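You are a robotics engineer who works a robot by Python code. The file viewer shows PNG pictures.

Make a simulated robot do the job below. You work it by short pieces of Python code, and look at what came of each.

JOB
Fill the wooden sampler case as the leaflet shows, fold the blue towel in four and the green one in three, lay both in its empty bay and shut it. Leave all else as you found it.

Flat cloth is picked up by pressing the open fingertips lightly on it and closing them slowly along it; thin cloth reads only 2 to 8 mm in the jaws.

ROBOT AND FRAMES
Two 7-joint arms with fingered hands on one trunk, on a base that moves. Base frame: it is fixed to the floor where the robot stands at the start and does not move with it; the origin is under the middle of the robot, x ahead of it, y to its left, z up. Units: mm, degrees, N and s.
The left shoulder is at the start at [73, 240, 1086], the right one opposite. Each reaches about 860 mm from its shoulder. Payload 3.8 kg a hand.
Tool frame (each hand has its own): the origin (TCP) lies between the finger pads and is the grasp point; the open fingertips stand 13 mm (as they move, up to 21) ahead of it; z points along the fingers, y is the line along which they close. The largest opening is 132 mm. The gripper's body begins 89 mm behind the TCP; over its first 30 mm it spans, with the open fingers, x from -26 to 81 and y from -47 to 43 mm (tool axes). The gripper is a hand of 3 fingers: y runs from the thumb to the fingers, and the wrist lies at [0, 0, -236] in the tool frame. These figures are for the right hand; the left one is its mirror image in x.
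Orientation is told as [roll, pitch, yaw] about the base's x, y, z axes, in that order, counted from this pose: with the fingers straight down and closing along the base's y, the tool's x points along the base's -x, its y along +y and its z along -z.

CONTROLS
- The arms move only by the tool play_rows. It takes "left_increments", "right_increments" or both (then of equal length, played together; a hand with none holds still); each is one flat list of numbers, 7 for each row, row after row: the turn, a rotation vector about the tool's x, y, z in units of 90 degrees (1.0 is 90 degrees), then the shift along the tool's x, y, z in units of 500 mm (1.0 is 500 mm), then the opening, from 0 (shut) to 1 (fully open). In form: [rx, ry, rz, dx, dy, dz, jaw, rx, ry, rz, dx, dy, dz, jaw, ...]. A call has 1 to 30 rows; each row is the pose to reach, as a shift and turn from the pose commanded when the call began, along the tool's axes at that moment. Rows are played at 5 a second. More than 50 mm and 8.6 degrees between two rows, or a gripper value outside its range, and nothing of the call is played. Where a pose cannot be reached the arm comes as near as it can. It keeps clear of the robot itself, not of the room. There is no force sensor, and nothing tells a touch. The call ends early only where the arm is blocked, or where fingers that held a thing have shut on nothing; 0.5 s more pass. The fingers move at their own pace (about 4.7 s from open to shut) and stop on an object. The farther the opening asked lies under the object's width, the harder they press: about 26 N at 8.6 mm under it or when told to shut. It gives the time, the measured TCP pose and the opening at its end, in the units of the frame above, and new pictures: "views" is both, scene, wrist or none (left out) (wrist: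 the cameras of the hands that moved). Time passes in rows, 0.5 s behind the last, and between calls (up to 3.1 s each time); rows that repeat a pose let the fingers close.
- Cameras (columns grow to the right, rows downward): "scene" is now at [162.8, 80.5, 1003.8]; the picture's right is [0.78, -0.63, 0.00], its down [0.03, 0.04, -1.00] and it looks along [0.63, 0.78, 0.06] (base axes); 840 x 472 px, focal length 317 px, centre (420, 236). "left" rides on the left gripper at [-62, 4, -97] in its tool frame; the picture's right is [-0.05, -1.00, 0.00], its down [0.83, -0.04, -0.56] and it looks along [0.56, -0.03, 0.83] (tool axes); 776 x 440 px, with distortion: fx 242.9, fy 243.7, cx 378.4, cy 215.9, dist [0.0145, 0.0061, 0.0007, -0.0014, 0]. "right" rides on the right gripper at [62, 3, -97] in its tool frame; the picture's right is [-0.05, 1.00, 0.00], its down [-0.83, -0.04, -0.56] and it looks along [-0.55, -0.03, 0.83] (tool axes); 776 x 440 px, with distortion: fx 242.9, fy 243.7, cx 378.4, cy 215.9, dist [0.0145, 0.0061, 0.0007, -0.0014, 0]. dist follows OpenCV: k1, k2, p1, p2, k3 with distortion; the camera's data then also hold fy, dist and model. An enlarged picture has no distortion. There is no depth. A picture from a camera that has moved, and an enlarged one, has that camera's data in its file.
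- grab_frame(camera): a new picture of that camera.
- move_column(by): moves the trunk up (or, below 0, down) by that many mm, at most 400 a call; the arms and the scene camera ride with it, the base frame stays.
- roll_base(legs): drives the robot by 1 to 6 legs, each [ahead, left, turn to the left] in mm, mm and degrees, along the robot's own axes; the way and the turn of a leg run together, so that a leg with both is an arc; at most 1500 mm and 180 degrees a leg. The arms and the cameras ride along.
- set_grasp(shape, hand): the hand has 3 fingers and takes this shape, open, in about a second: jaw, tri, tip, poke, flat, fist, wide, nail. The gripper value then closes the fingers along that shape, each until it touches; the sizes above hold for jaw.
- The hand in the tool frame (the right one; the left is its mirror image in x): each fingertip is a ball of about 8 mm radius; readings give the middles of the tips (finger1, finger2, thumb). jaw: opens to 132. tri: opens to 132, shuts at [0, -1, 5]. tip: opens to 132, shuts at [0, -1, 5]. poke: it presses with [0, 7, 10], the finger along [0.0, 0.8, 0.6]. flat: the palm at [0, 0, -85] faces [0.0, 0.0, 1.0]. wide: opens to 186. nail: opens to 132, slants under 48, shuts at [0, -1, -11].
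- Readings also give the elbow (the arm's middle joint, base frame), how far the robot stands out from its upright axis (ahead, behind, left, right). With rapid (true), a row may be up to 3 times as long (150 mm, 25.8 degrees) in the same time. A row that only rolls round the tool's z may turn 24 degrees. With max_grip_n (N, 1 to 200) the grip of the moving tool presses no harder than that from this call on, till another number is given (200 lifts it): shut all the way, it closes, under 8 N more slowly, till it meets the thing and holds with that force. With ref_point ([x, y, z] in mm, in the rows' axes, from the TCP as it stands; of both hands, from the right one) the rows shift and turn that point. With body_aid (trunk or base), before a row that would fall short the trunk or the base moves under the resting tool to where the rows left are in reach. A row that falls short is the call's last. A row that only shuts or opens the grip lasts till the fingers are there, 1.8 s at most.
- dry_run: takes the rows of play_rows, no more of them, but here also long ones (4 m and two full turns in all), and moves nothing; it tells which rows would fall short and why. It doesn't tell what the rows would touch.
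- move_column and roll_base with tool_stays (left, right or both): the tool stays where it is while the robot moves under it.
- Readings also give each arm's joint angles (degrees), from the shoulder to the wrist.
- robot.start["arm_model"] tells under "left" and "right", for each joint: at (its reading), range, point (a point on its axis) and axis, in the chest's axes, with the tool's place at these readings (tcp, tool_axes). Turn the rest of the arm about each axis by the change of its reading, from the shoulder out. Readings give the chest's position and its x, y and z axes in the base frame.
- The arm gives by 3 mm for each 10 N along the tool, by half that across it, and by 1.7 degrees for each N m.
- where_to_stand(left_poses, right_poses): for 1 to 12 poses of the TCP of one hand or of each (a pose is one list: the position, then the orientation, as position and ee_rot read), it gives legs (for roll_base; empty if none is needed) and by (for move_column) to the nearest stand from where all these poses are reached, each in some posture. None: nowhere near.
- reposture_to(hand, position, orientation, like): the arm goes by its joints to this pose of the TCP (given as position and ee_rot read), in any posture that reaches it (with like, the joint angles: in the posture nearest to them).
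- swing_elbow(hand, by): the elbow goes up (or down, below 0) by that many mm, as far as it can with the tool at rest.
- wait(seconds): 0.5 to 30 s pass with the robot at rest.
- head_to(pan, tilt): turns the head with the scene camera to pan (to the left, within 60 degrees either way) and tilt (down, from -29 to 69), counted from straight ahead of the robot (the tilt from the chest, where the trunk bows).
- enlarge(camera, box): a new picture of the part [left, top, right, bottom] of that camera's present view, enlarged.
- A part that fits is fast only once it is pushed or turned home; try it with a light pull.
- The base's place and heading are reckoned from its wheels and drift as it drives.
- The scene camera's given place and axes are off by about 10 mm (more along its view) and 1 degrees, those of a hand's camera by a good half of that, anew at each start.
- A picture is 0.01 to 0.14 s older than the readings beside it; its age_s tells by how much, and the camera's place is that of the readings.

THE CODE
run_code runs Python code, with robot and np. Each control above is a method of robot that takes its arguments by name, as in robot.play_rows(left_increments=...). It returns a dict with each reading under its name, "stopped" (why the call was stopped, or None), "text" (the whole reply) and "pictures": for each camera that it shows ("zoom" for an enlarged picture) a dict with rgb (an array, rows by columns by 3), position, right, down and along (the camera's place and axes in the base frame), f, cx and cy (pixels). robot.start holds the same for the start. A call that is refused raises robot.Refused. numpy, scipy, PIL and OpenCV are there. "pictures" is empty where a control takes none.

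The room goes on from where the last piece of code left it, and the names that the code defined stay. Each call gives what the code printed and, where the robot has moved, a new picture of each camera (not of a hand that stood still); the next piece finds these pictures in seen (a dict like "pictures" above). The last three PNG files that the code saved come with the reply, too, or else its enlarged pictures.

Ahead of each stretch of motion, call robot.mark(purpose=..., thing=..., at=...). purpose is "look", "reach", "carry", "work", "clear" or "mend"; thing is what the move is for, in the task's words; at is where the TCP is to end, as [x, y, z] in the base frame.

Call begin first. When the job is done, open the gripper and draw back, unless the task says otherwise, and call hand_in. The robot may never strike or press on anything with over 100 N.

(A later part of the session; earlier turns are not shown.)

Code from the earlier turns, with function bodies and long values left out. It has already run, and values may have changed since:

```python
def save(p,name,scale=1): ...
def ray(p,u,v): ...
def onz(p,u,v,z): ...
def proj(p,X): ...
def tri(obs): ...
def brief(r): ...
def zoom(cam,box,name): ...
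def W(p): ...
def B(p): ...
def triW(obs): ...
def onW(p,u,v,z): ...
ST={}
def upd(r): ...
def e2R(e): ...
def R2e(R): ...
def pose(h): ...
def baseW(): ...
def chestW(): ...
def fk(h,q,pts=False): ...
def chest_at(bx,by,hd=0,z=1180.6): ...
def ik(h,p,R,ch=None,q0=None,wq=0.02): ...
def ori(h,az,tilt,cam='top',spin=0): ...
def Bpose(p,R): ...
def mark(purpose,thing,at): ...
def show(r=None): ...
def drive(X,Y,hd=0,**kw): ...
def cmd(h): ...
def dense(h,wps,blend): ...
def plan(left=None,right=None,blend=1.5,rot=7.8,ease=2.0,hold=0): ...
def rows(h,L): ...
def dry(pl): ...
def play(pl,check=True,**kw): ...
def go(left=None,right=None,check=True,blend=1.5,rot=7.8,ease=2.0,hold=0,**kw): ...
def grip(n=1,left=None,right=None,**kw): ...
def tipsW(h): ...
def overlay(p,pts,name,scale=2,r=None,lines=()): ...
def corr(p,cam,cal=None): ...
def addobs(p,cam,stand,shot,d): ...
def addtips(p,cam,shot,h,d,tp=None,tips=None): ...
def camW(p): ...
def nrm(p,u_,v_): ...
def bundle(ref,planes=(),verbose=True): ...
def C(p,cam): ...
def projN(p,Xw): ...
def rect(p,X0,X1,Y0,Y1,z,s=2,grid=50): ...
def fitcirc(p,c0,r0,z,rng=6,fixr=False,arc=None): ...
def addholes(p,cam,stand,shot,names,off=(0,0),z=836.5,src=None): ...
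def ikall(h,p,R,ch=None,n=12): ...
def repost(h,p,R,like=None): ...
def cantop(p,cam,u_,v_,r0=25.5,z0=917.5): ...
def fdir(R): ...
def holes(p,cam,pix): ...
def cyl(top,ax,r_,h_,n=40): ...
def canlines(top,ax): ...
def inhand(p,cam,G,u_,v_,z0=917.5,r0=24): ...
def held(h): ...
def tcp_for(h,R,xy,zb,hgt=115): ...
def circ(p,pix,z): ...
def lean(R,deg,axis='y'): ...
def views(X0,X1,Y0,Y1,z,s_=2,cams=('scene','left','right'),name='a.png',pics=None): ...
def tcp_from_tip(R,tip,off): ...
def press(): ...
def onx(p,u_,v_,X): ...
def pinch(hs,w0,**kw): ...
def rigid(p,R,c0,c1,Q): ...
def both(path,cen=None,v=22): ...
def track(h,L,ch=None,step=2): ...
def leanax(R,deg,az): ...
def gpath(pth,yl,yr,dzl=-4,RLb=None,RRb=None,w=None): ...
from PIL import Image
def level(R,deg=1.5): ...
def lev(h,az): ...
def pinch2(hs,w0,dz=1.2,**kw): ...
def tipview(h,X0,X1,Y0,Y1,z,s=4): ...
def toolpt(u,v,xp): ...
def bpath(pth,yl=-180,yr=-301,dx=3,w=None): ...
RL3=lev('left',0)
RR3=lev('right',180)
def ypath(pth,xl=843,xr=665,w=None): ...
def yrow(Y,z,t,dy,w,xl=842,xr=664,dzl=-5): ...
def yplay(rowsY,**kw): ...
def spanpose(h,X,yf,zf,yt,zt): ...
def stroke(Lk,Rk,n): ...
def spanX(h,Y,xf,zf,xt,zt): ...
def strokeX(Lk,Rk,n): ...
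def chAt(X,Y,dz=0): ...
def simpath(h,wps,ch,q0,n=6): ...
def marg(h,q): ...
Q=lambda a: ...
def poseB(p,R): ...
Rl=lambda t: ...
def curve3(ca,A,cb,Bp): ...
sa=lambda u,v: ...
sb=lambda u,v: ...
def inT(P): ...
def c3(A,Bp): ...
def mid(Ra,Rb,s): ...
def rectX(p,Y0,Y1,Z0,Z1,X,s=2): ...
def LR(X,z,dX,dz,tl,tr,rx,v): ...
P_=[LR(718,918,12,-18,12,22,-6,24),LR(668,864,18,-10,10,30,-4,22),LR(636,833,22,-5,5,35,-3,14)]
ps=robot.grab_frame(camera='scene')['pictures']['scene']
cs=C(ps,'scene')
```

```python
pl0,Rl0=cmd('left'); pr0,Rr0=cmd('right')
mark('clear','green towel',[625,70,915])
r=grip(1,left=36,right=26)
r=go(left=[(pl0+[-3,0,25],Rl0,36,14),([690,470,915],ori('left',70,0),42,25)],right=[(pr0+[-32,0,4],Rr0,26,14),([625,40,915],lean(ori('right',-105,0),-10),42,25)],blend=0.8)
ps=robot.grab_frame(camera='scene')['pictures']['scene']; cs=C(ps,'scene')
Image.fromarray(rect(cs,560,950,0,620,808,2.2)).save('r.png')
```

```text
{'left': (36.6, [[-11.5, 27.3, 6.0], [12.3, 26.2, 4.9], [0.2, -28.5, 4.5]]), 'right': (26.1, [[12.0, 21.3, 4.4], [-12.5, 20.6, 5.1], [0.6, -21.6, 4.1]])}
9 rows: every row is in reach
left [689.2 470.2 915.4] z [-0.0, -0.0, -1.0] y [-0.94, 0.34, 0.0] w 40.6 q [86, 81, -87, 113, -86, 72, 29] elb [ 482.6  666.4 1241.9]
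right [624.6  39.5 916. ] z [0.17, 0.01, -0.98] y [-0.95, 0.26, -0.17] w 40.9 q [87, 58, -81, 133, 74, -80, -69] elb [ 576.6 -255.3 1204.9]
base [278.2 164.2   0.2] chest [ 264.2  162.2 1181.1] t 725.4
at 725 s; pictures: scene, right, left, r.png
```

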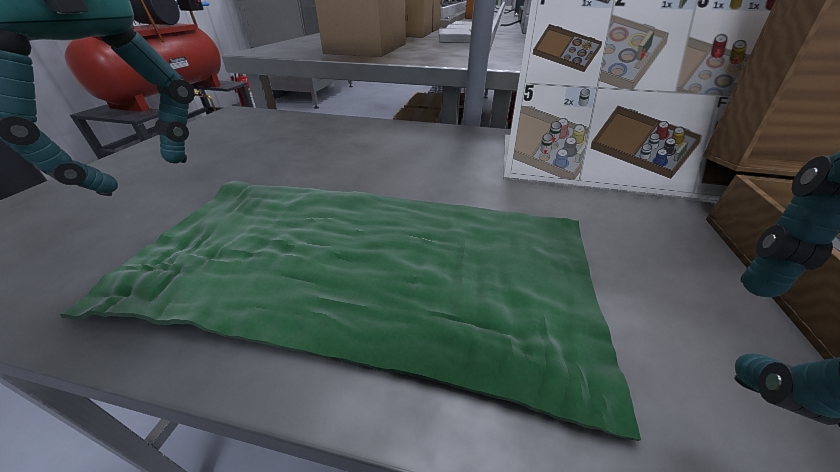

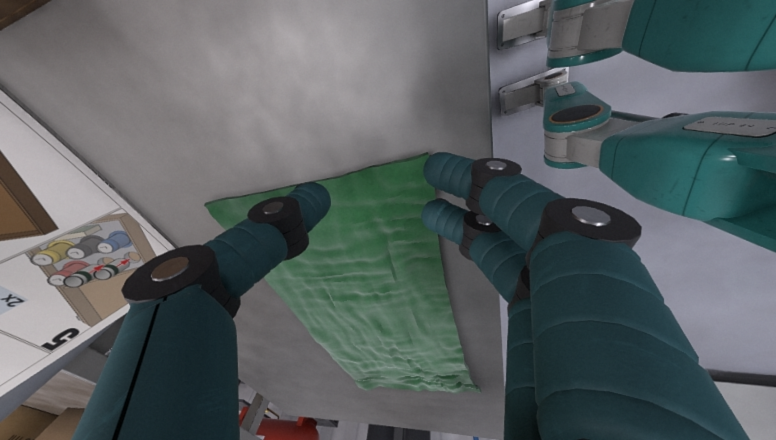

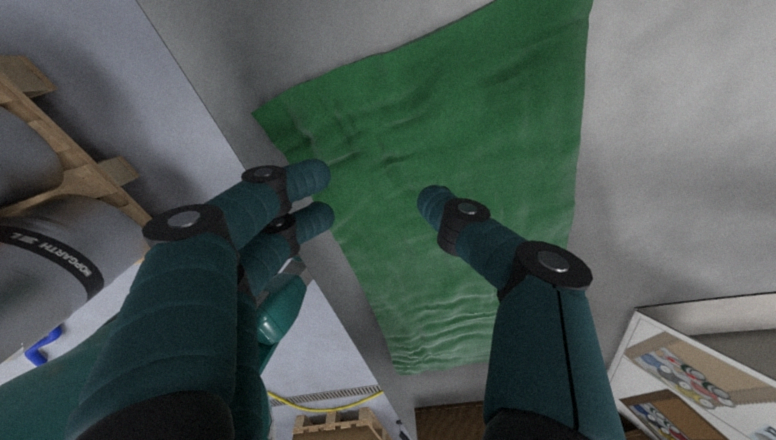

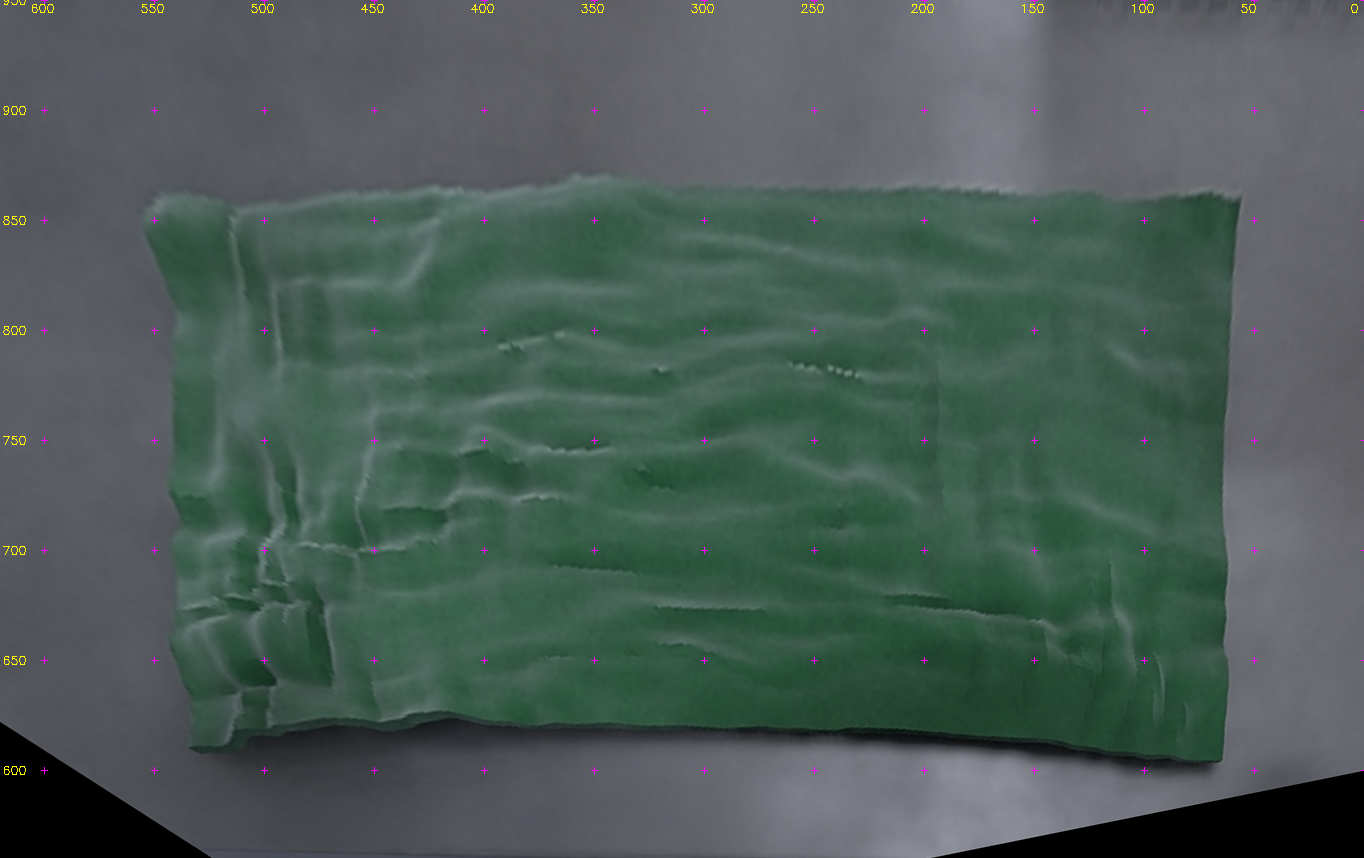

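```python
print(np.round(RL3,2),np.round(RR3,2))
mark('reach','green towel',[650,224,818])
r=go(left=[([800,300,910],ori('left',25,0),42,30),([828,216,862],RL3,42,25)],right=[([645,160,910],ori('right',-155,0),42,30),([650,224,866],RR3,42,25)])
```

```text
[[-1.  0.  0.]
 [ 0.  1.  0.]
 [ 0.  0. -1.]] [[-1.  0.  0.]
 [ 0.  1.  0.]
 [ 0.  0. -1.]]
13 rows: every row is in reach
left [827.1 215.9 862.1] z [-0.0, 0.03, -1.0] y [-0.0, 1.0, 0.03] w 40.6 q [92, 27, -86, 62, -87, 77, -37] elb [ 628.3  420.7 1168.8]
right [649.6 224.6 866.3] z [-0.0, 0.02, -1.0] y [-0.0, 1.0, 0.02] w 40.9 q [87, 22, -78, 96, 80, -83, 1] elb [ 626.5  -77.1 1136.9]
base [278.3 164.3   0.2] chest [ 264.3  162.4 1181. ] t 728.4
at 728 s; pictures: scene, right, left
```

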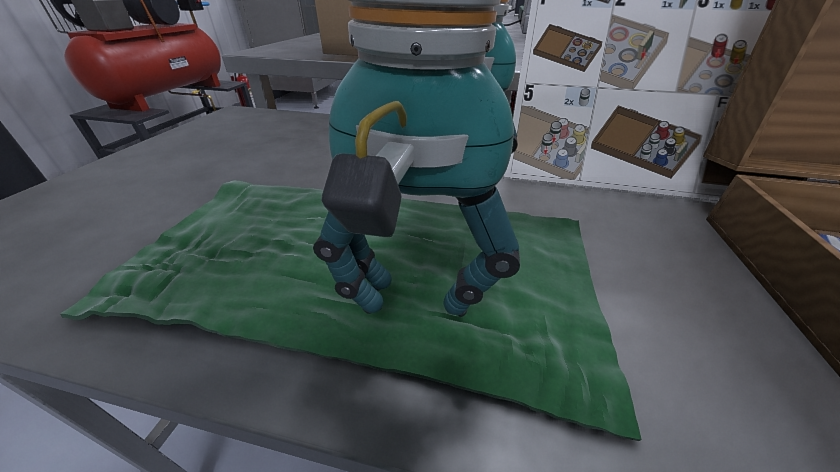

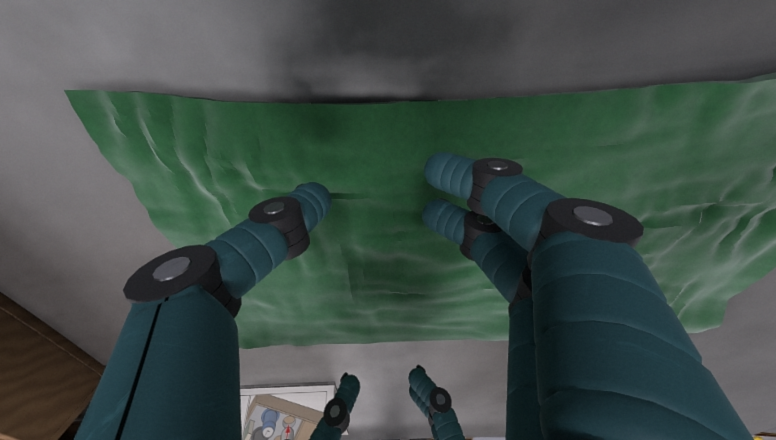

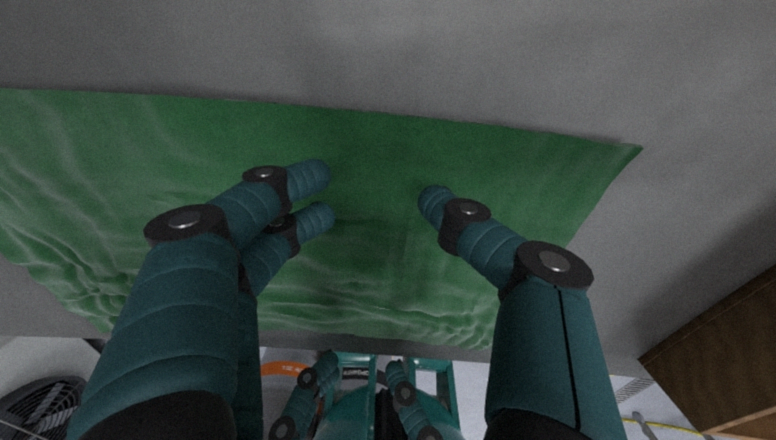

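```python
cr=C(seen['right'],'right'); cl=C(seen['left'],'left')
for z in (808,811,814):
    print(z,'right', [onW(cr,u,v,z).round().tolist() for u,v in [(65,91),(100,150),(132,183),(150,215),(380,101),(430,100)]])
for z in (803,806,809):
    print(z,'left', [onW(cl,u,v,z).round().tolist() for u,v in [(642,147),(610,182),(570,240),(380,113),(330,109)]])
print(tipsW('right'),tipsW('left'))
cs=C(seen['scene'],'scene')
print([onW(cs,u,v,z).round().tolist() for z in (806,810) for u,v in [(640,439),(579,221),(600,310)]])
```

```text
808 right [[606.0, 65.0, 808.0], [637.0, 60.0, 808.0], [659.0, 64.0, 808.0], [684.0, 61.0, 808.0], [619.0, 229.0, 808.0], [620.0, 257.0, 808.0]]
811 right [[606.0, 68.0, 811.0], [636.0, 63.0, 811.0], [658.0, 68.0, 811.0], [682.0, 65.0, 811.0], [619.0, 229.0, 811.0], [620.0, 257.0, 811.0]]
814 right [[606.0, 71.0, 814.0], [635.0, 67.0, 814.0], [657.0, 71.0, 814.0], [681.0, 68.0, 814.0], [618.0, 229.0, 814.0], [619.0, 256.0, 814.0]]
803 left [[845.0, 47.0, 803.0], [820.0, 52.0, 803.0], [768.0, 54.0, 803.0], [857.0, 214.0, 803.0], [858.0, 245.0, 803.0]]
806 left [[846.0, 50.0, 806.0], [821.0, 55.0, 806.0], [770.0, 57.0, 806.0], [858.0, 214.0, 806.0], [858.0, 245.0, 806.0]]
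809 left [[846.0, 53.0, 809.0], [823.0, 58.0, 809.0], [772.0, 60.0, 809.0], [858.0, 214.0, 809.0], [859.0, 244.0, 809.0]]
[array([637.4, 253.3, 861.9]), array([662.1, 254.2, 862.1]), array([649.5, 194.7, 861.3])] [array([839.3, 245.2, 856.3]), array([814.4, 243.9, 858.1]), array([827.3, 186.3, 857.6])]
[[606.0, 64.0, 806.0], [861.0, 55.0, 806.0], [714.0, 64.0, 806.0], [604.0, 66.0, 810.0], [855.0, 57.0, 810.0], [710.0, 66.0, 810.0]]
at 728 s; pictures: none, as the robot has not moved
```

```python
r=go(left=[([828,215,830],RL3,42,16),([828,215,811.5],RL3,42,7)],right=[([650,226.5,835],RR3,42,16),([650,226.5,816.5],RR3,42,7)],blend=0.8,ease=1.5)
print(press())
```

```text
7 rows: every row is in reach
left [827.2 215.1 813.6] z [0.0, 0.02, -1.0] y [0.0, 1.0, 0.02] w 41.2 q [88, 23, -88, 57, -89, 73, -39] elb [ 624.8  410.2 1140.1]
right [650.2 226.8 820.2] z [-0.0, 0.02, -1.0] y [-0.0, 1.0, 0.02] w 41.6 q [83, 20, -82, 92, 76, -80, -1] elb [ 620.6  -71.6 1110.1]
base [278.2 164.2   0.2] chest [ 263.7  162.1 1181.4] t 730.3
{'left': [-0.8, 0.1, 2.1], 'right': [0.2, 0.3, 3.7]}
at 730 s; pictures: scene, right, left
```

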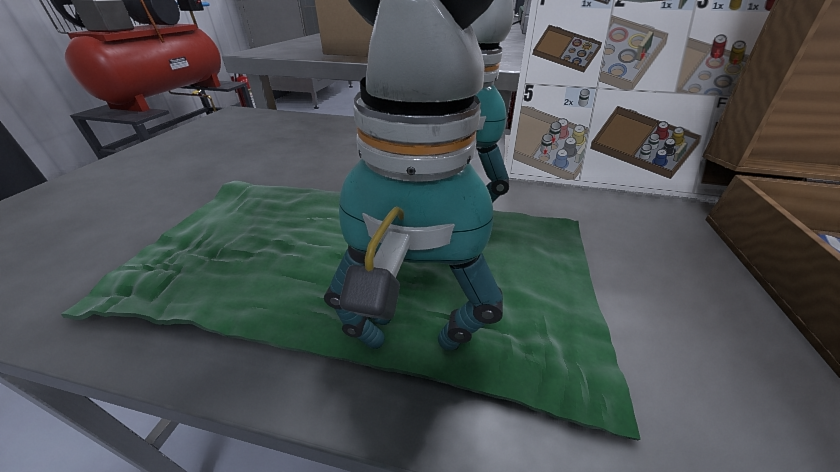

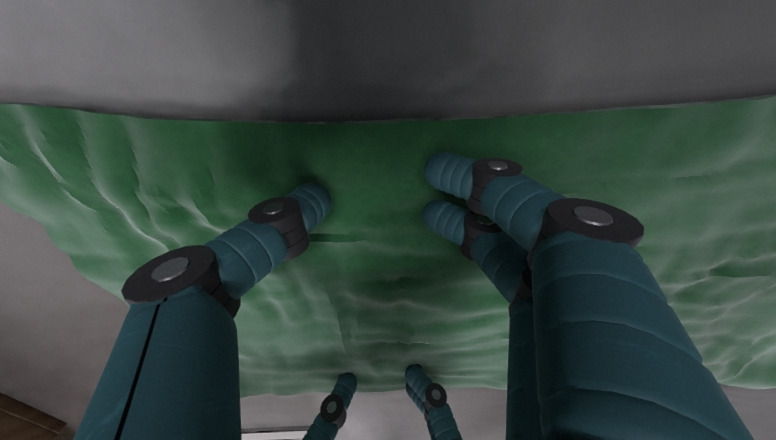

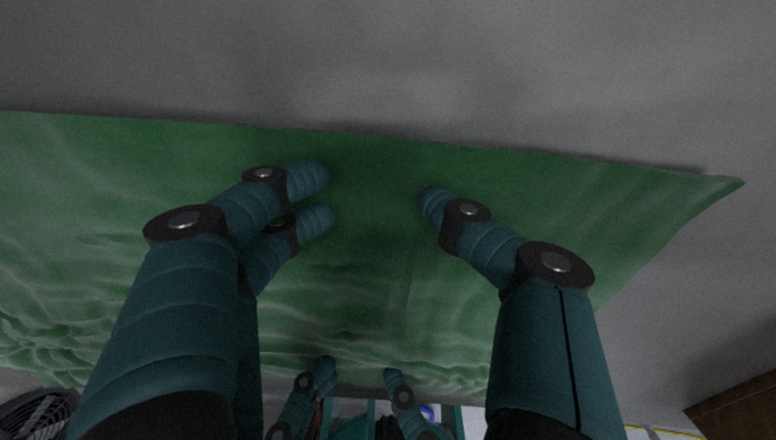

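```python
mark('work','green towel',[650,226,817])
r=pinch2(['left','right'],41,dz=0.6)
```

```text
left [826.9 215.5 812.4] z [0.0, 0.03, -1.0] y [0.0, 1.0, 0.03] w 11.2 q [88, 23, -88, 57, -89, 73, -39] elb [ 624.6  409.2 1139.9]
right [650.6 226.7 818.2] z [-0.0, 0.03, -1.0] y [-0.0, 1.0, 0.03] w 13.9 q [83, 20, -82, 92, 76, -79, -1] elb [ 620.7  -71.5 1108.9]
base [278.2 164.2   0.2] chest [ 264.2  162.2 1181.2] t 732.9
{'left': [-1.1, 0.5, 1.5], 'right': [0.6, 0.2, 2.3]} {'left': [[-12.2, 9.0, 3.7], [12.1, 9.3, 3.3], [0.2, -8.2, 0.7]], 'right': [[11.6, 8.6, 1.9], [-12.4, 10.4, 3.3], [-0.3, -7.2, -0.7]]}
at 733 s; pictures: scene, right, left
```

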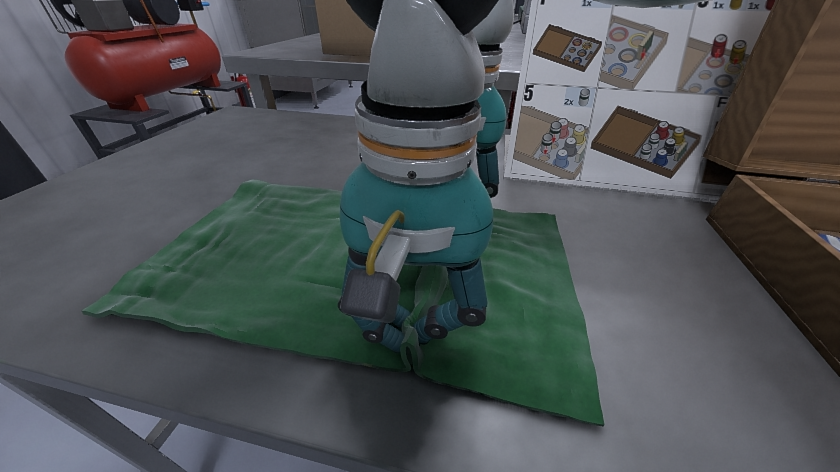

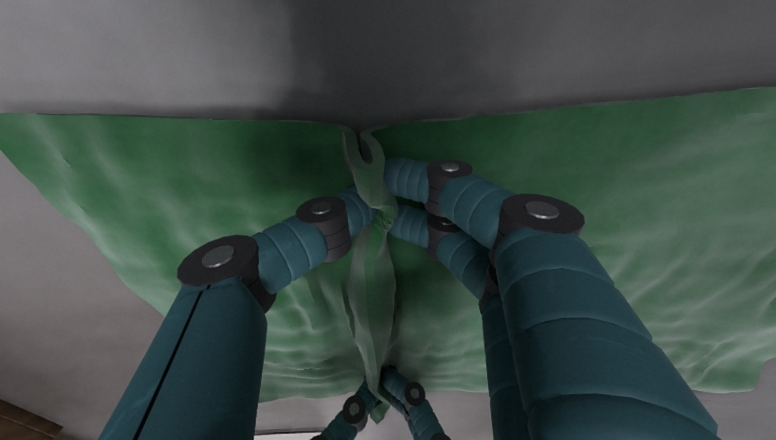

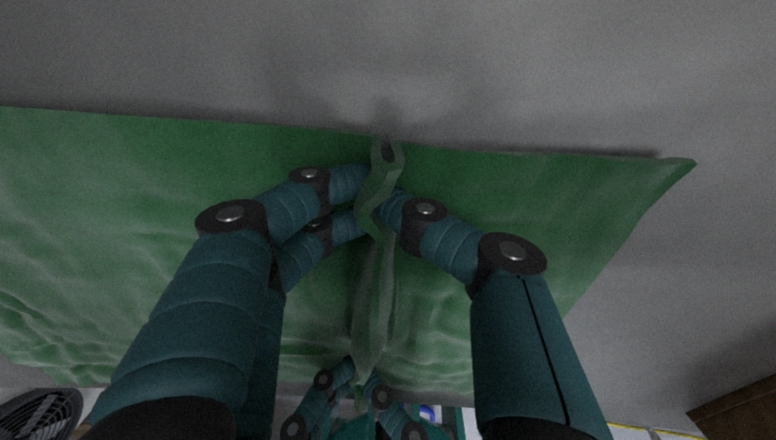

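```python
mark('carry','green towel',[640,285,1200])
r=go(left=[([828,222,880],RL3,None,20),([822,265,1080],RL3,None,34),([819,274,1195],RL3,None,28)],right=[([649,233,885],RR3,None,20),([643,276,1085],RR3,None,34),([640,285,1200],RR3,None,28)],ease=3)
print(ST['left_gripper_width'],ST['right_gripper_width'])
```

```text
17 rows: every row is in reach
left [ 817.8  274.1 1195.5] z [0.0, 0.03, -1.0] y [-0.0, 1.0, 0.03] w 8.2 q [121, 40, -82, 56, -69, 106, -47] elb [ 592.7  444.7 1346.9]
right [ 639.7  285.2 1200.3] z [-0.0, 0.03, -1.0] y [-0.0, 1.0, 0.03] w 8.6 q [124, 20, -63, 72, 112, -104, -5] elb [ 589.6   -2.6 1347.1]
base [278.2 164.2   0.2] chest [ 265.6  162.1 1180.2] t 736.9
8.2 8.6
at 737 s; pictures: scene, right, left
```

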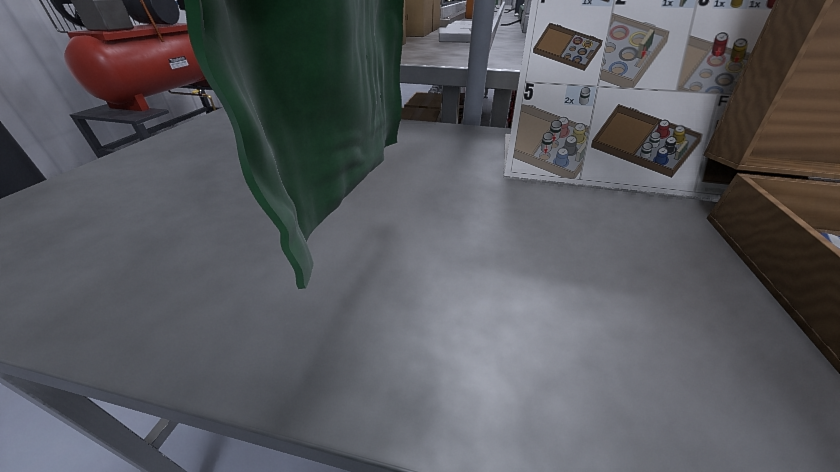

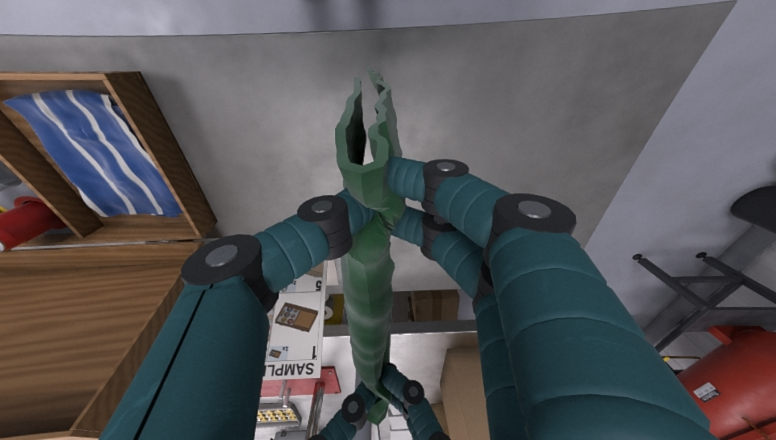

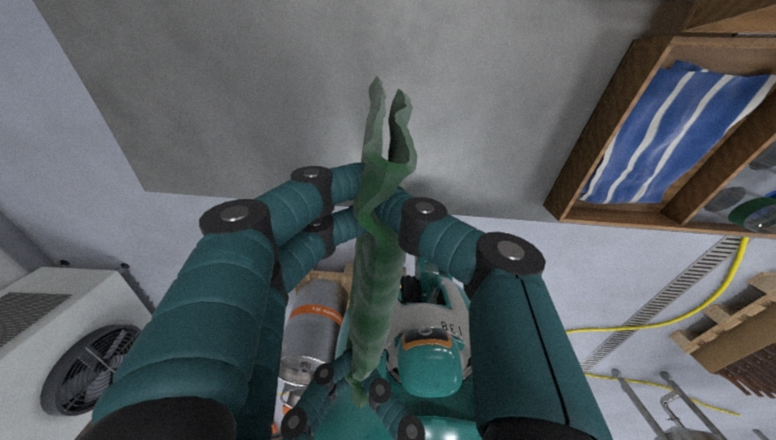

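```python
ps=robot.grab_frame(camera='scene')['pictures']['scene']; cs=C(ps,'scene')
pr_=robot.grab_frame(camera='right')['pictures']['right']; cr=C(pr_,'right')
pl_=robot.grab_frame(camera='left')['pictures']['left']; cl=C(pl_,'left')
a=np.asarray(pr_['rgb'])[40:240,280:480].astype(np.uint8); b_=np.asarray(pl_['rgb'])[40:240,280:480].astype(np.uint8)
Image.fromarray(np.hstack([a,b_])).resize((1600,800),Image.LANCZOS).save('a.png'); save(ps,'s.png',1.5)
print(triW([(cs,302,288),(cr,373,71)]), triW([(cs,397,143),(cl,376,78)]))
```

```text
(array([611.1, 286.2, 892.1]), [1.2, 1.2]) (array([847.8, 285.1, 891.8]), [2.1, 2.1])
at 740 s; pictures: a.png, s.png
```

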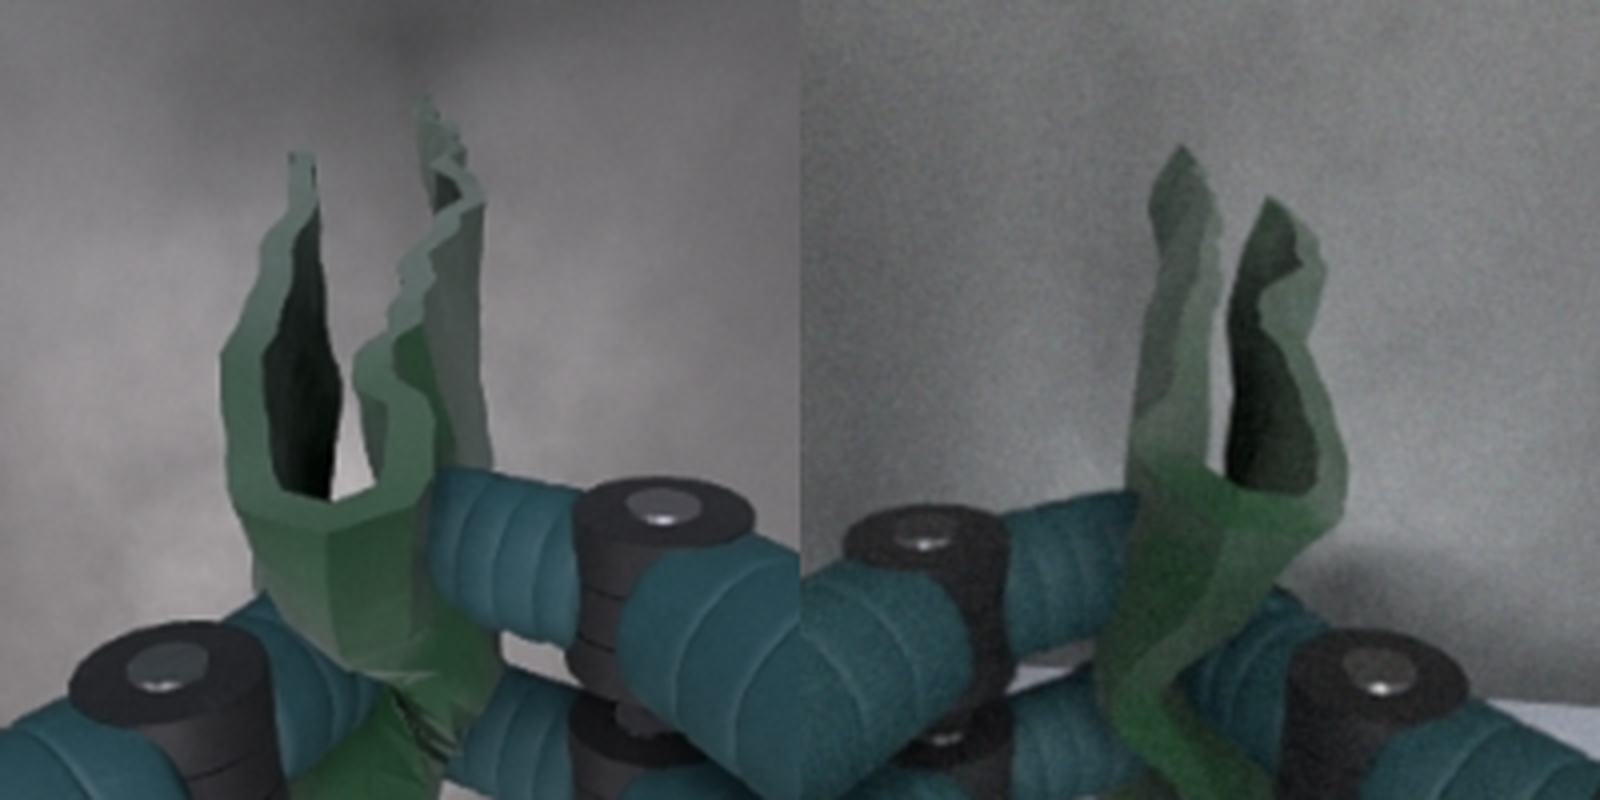

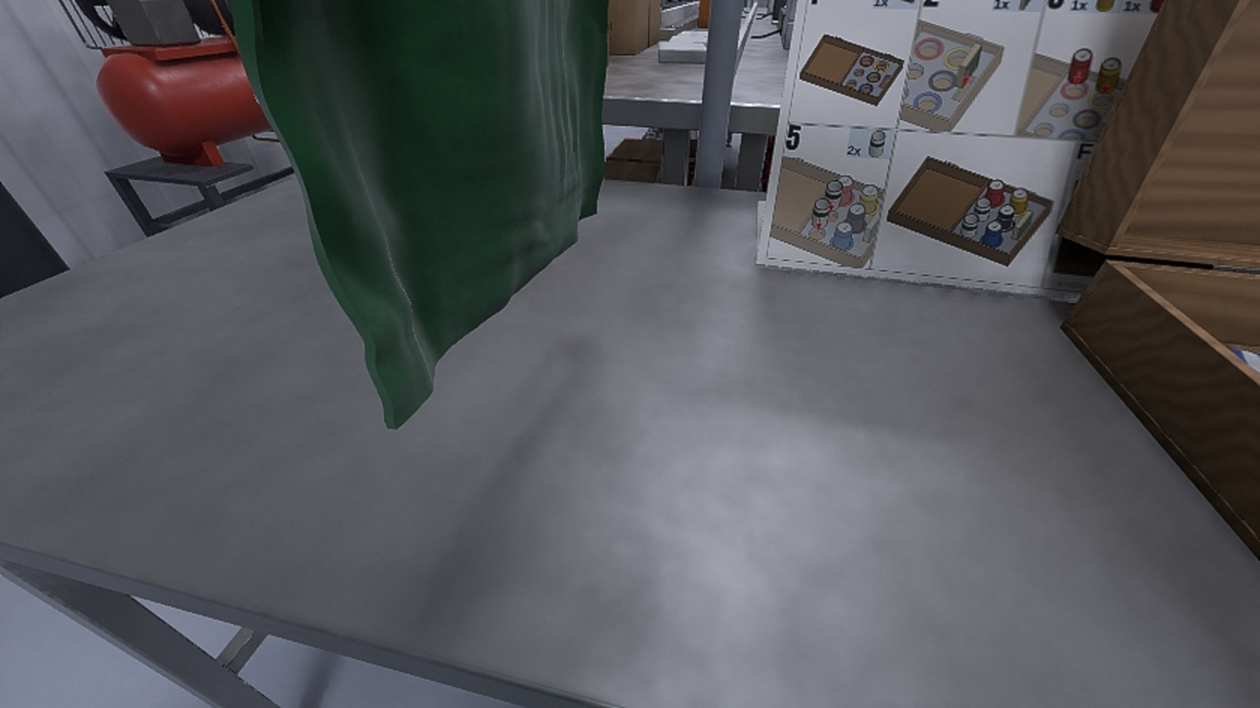

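```python
mark('carry','green towel',[652,-205,1200])
r=drive(290,-320,0); show(r)
ps=robot.grab_frame(camera='scene')['pictures']['scene']; save(ps,'s.png',2)
```

```text
left [ 829.5 -211.7 1195.5] z [0.0, 0.02, -1.0] y [-0.01, 1.0, 0.02] w 8.2 q [120, 40, -81, 57, -69, 105, -46] elb [ 603.3  -40.8 1346.9]
right [ 651.4 -201.8 1200.2] z [-0.0, 0.03, -1.0] y [-0.01, 1.0, 0.03] w 8.6 q [124, 20, -63, 73, 112, -104, -5] elb [ 602.3 -490.4 1347. ]
base [ 289.8 -326.6    0.5] chest [ 277.8 -326.5 1180.3] t 744.8
at 745 s; pictures: scene, right, left, s.png
```

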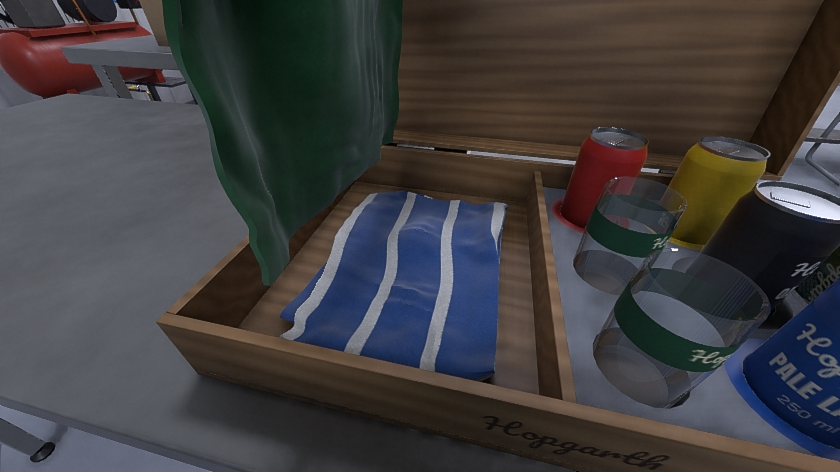

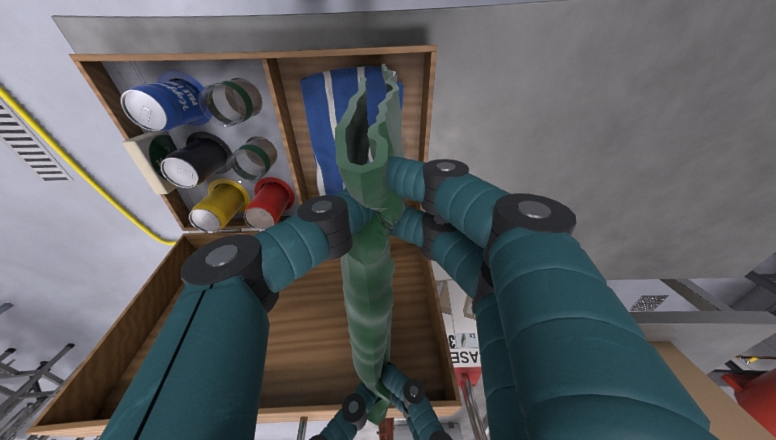

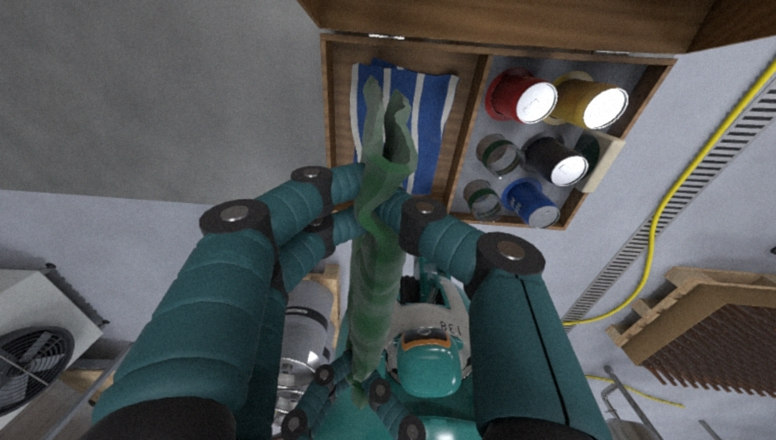

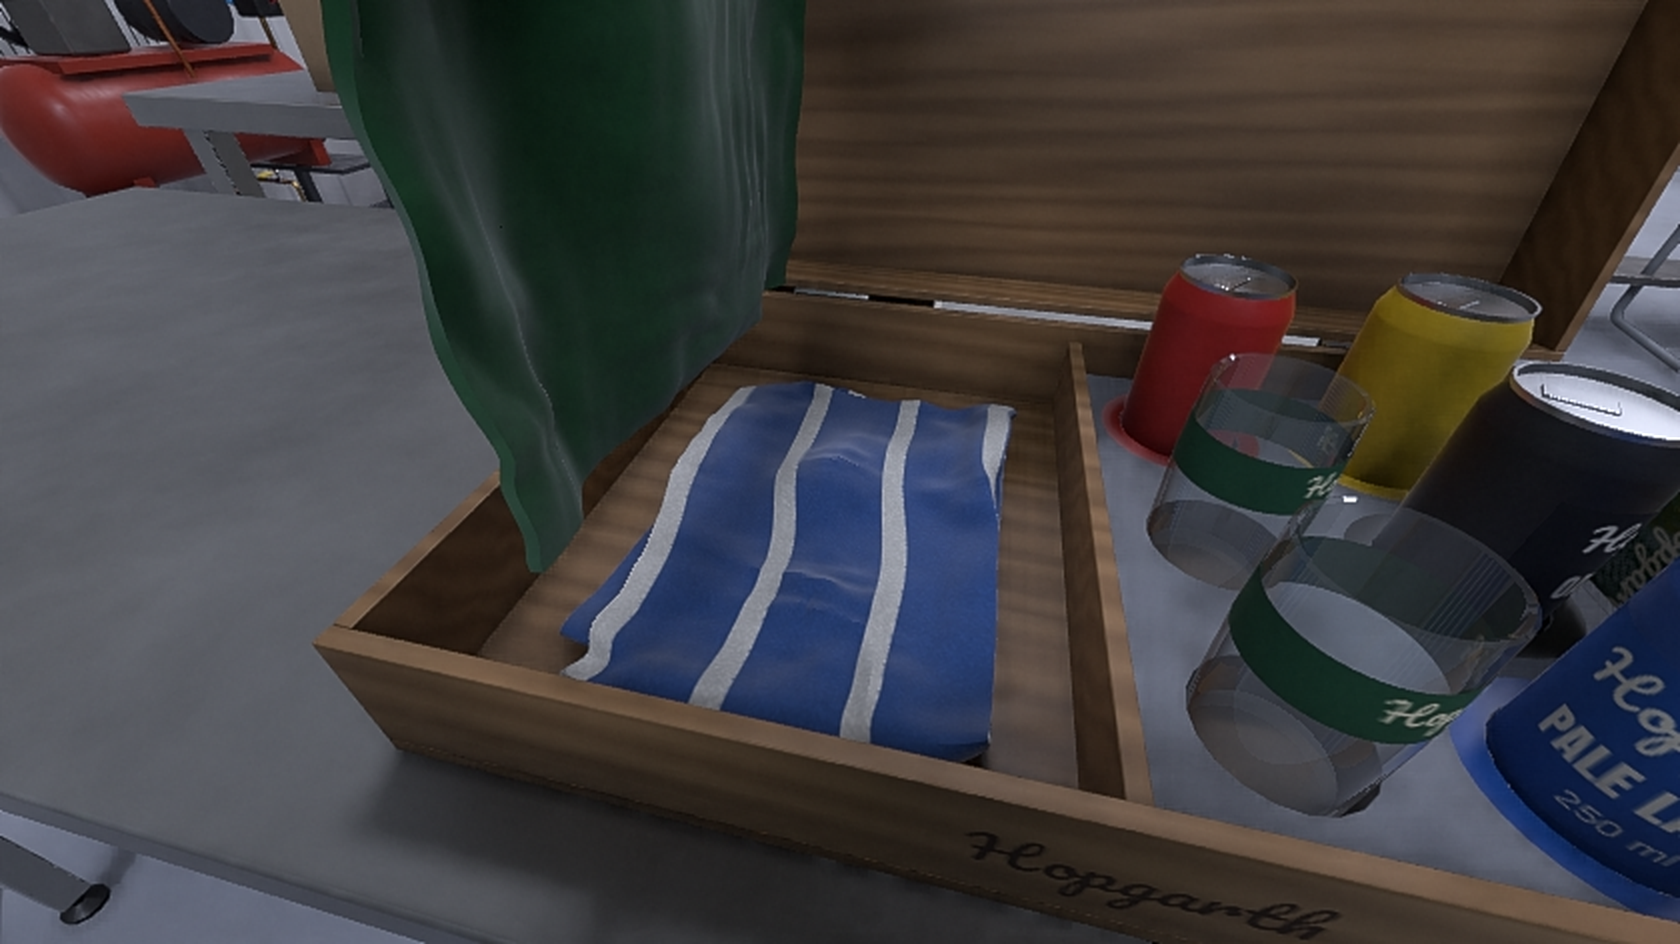

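```python
cs=C(ps,'scene'); cr=C(seen['right'],'right'); cl=C(seen['left'],'left')
ims=[rect(c,570,930,-420,-80,866,1.6) for c in (cs,cr,cl)]
Image.fromarray(np.hstack(ims)).save('a.png')
ims=[rect(c,570,930,-420,-80,824,1.6) for c in (cs,cr,cl)]
Image.fromarray(np.hstack(ims)).save('b.png')
print(triW([(cs,157,321),(cr,437,45)]))
print(triW([(cs,268,286),(cr,385,66)]), triW([(cs,392,144),(cl,371,76)]))
```

```text
(array([ 598.3, -107.6,  865.7]), [1.1, 1.1])
(array([ 617.1, -184. ,  895.9]), [0.3, 0.3]) (array([ 861.3, -193.9,  889. ]), [1.9, 1.9])
at 745 s; pictures: a.png, b.png
```

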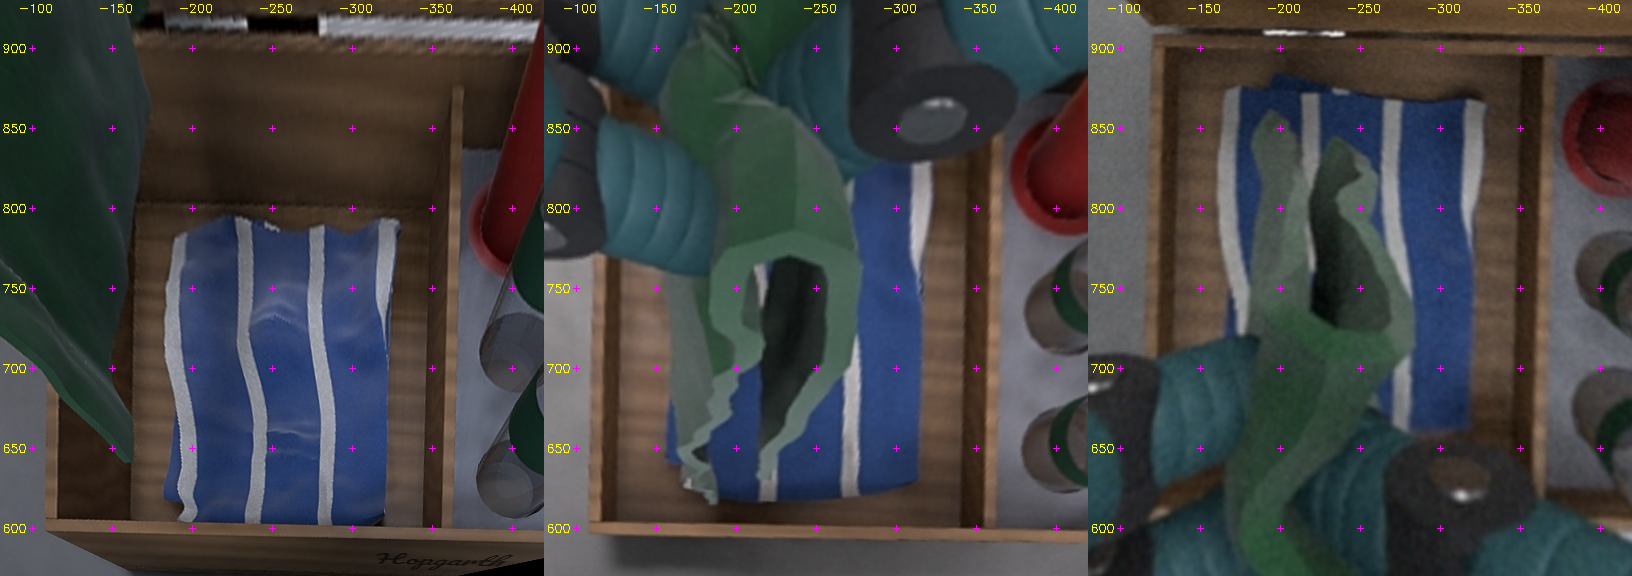

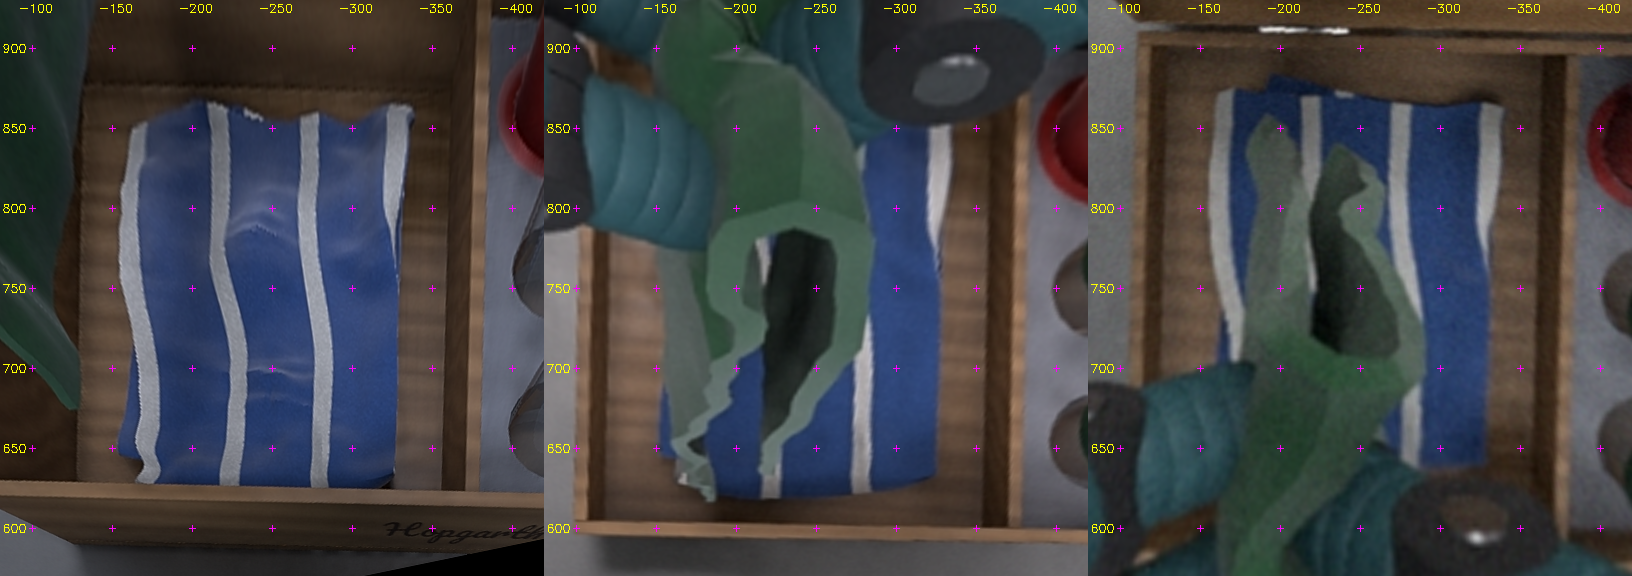

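```python
mark('work','green towel',[652,-315,998])
r=go(**ypath([(-158,1148,0,-13,12)],xl=831,xr=652),ease=3,hold=2)
ps=robot.grab_frame(camera='scene')['pictures']['scene']; cs=C(ps,'scene')
```

```text
11 rows: every row is in reach
left [ 831.2 -171.9 1142.4] z [0.0, 0.02, -1.0] y [-0.0, 1.0, 0.02] w 8.2 q [114, 48, -82, 67, -71, 100, -46] elb [ 601.     6.  1322.7]
right [ 651.6 -158.5 1148.1] z [-0.0, 0.03, -1.0] y [0.0, 1.0, 0.03] w 8.6 q [122, 12, -66, 68, 108, -99, -4] elb [ 603.2 -452.6 1319.8]
base [ 289.7 -326.8    0.5] chest [ 277.3 -327.1 1180.2] t 747.2
at 747 s; pictures: scene, right, left
```

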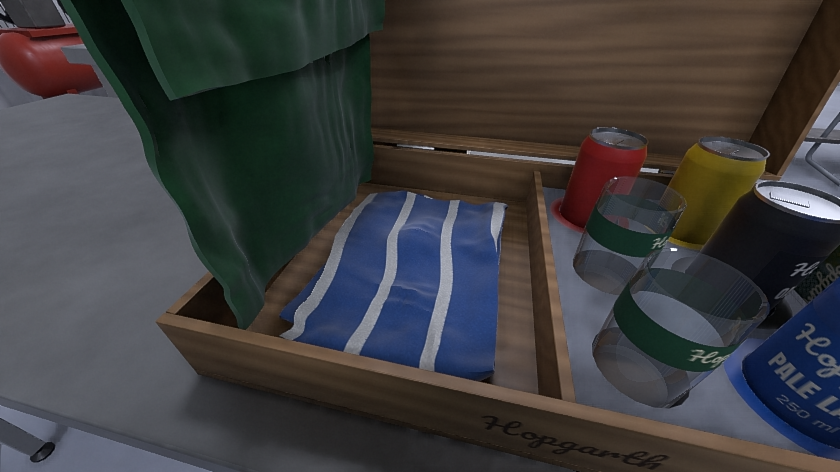

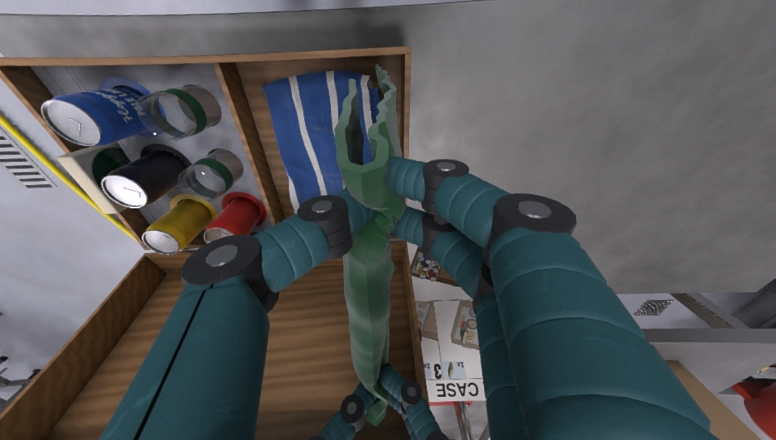

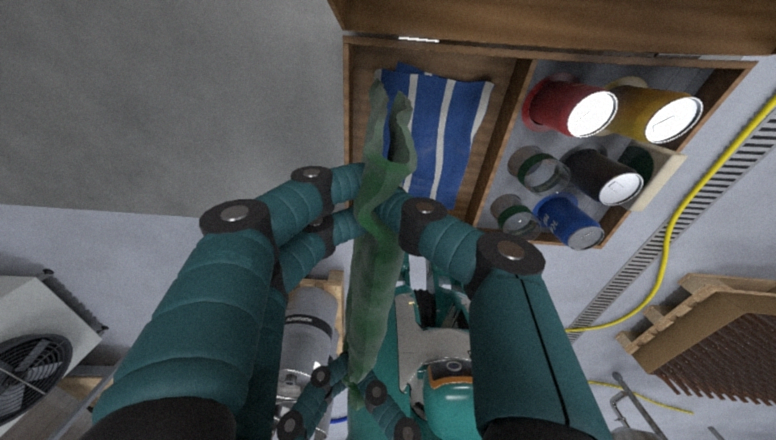

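```python
ps=robot.grab_frame(camera='scene')['pictures']['scene']; cs=C(ps,'scene')
pr_=robot.grab_frame(camera='right')['pictures']['right']; cr=C(pr_,'right')
pl_=robot.grab_frame(camera='left')['pictures']['left']; cl=C(pl_,'left')
a=np.asarray(pr_['rgb'])[40:140,330:430].astype(np.uint8); b_=np.asarray(pl_['rgb'])[40:140,330:430].astype(np.uint8)
Image.fromarray(np.hstack([a,b_])).resize((1400,700),Image.LANCZOS).save('a.png')
Image.fromarray(np.asarray(ps['rgb'])[130:380,180:580].astype(np.uint8)).resize((1600,1000),Image.LANCZOS).save('s.png')
```

```text
at 749 s; pictures: a.png, s.png
```

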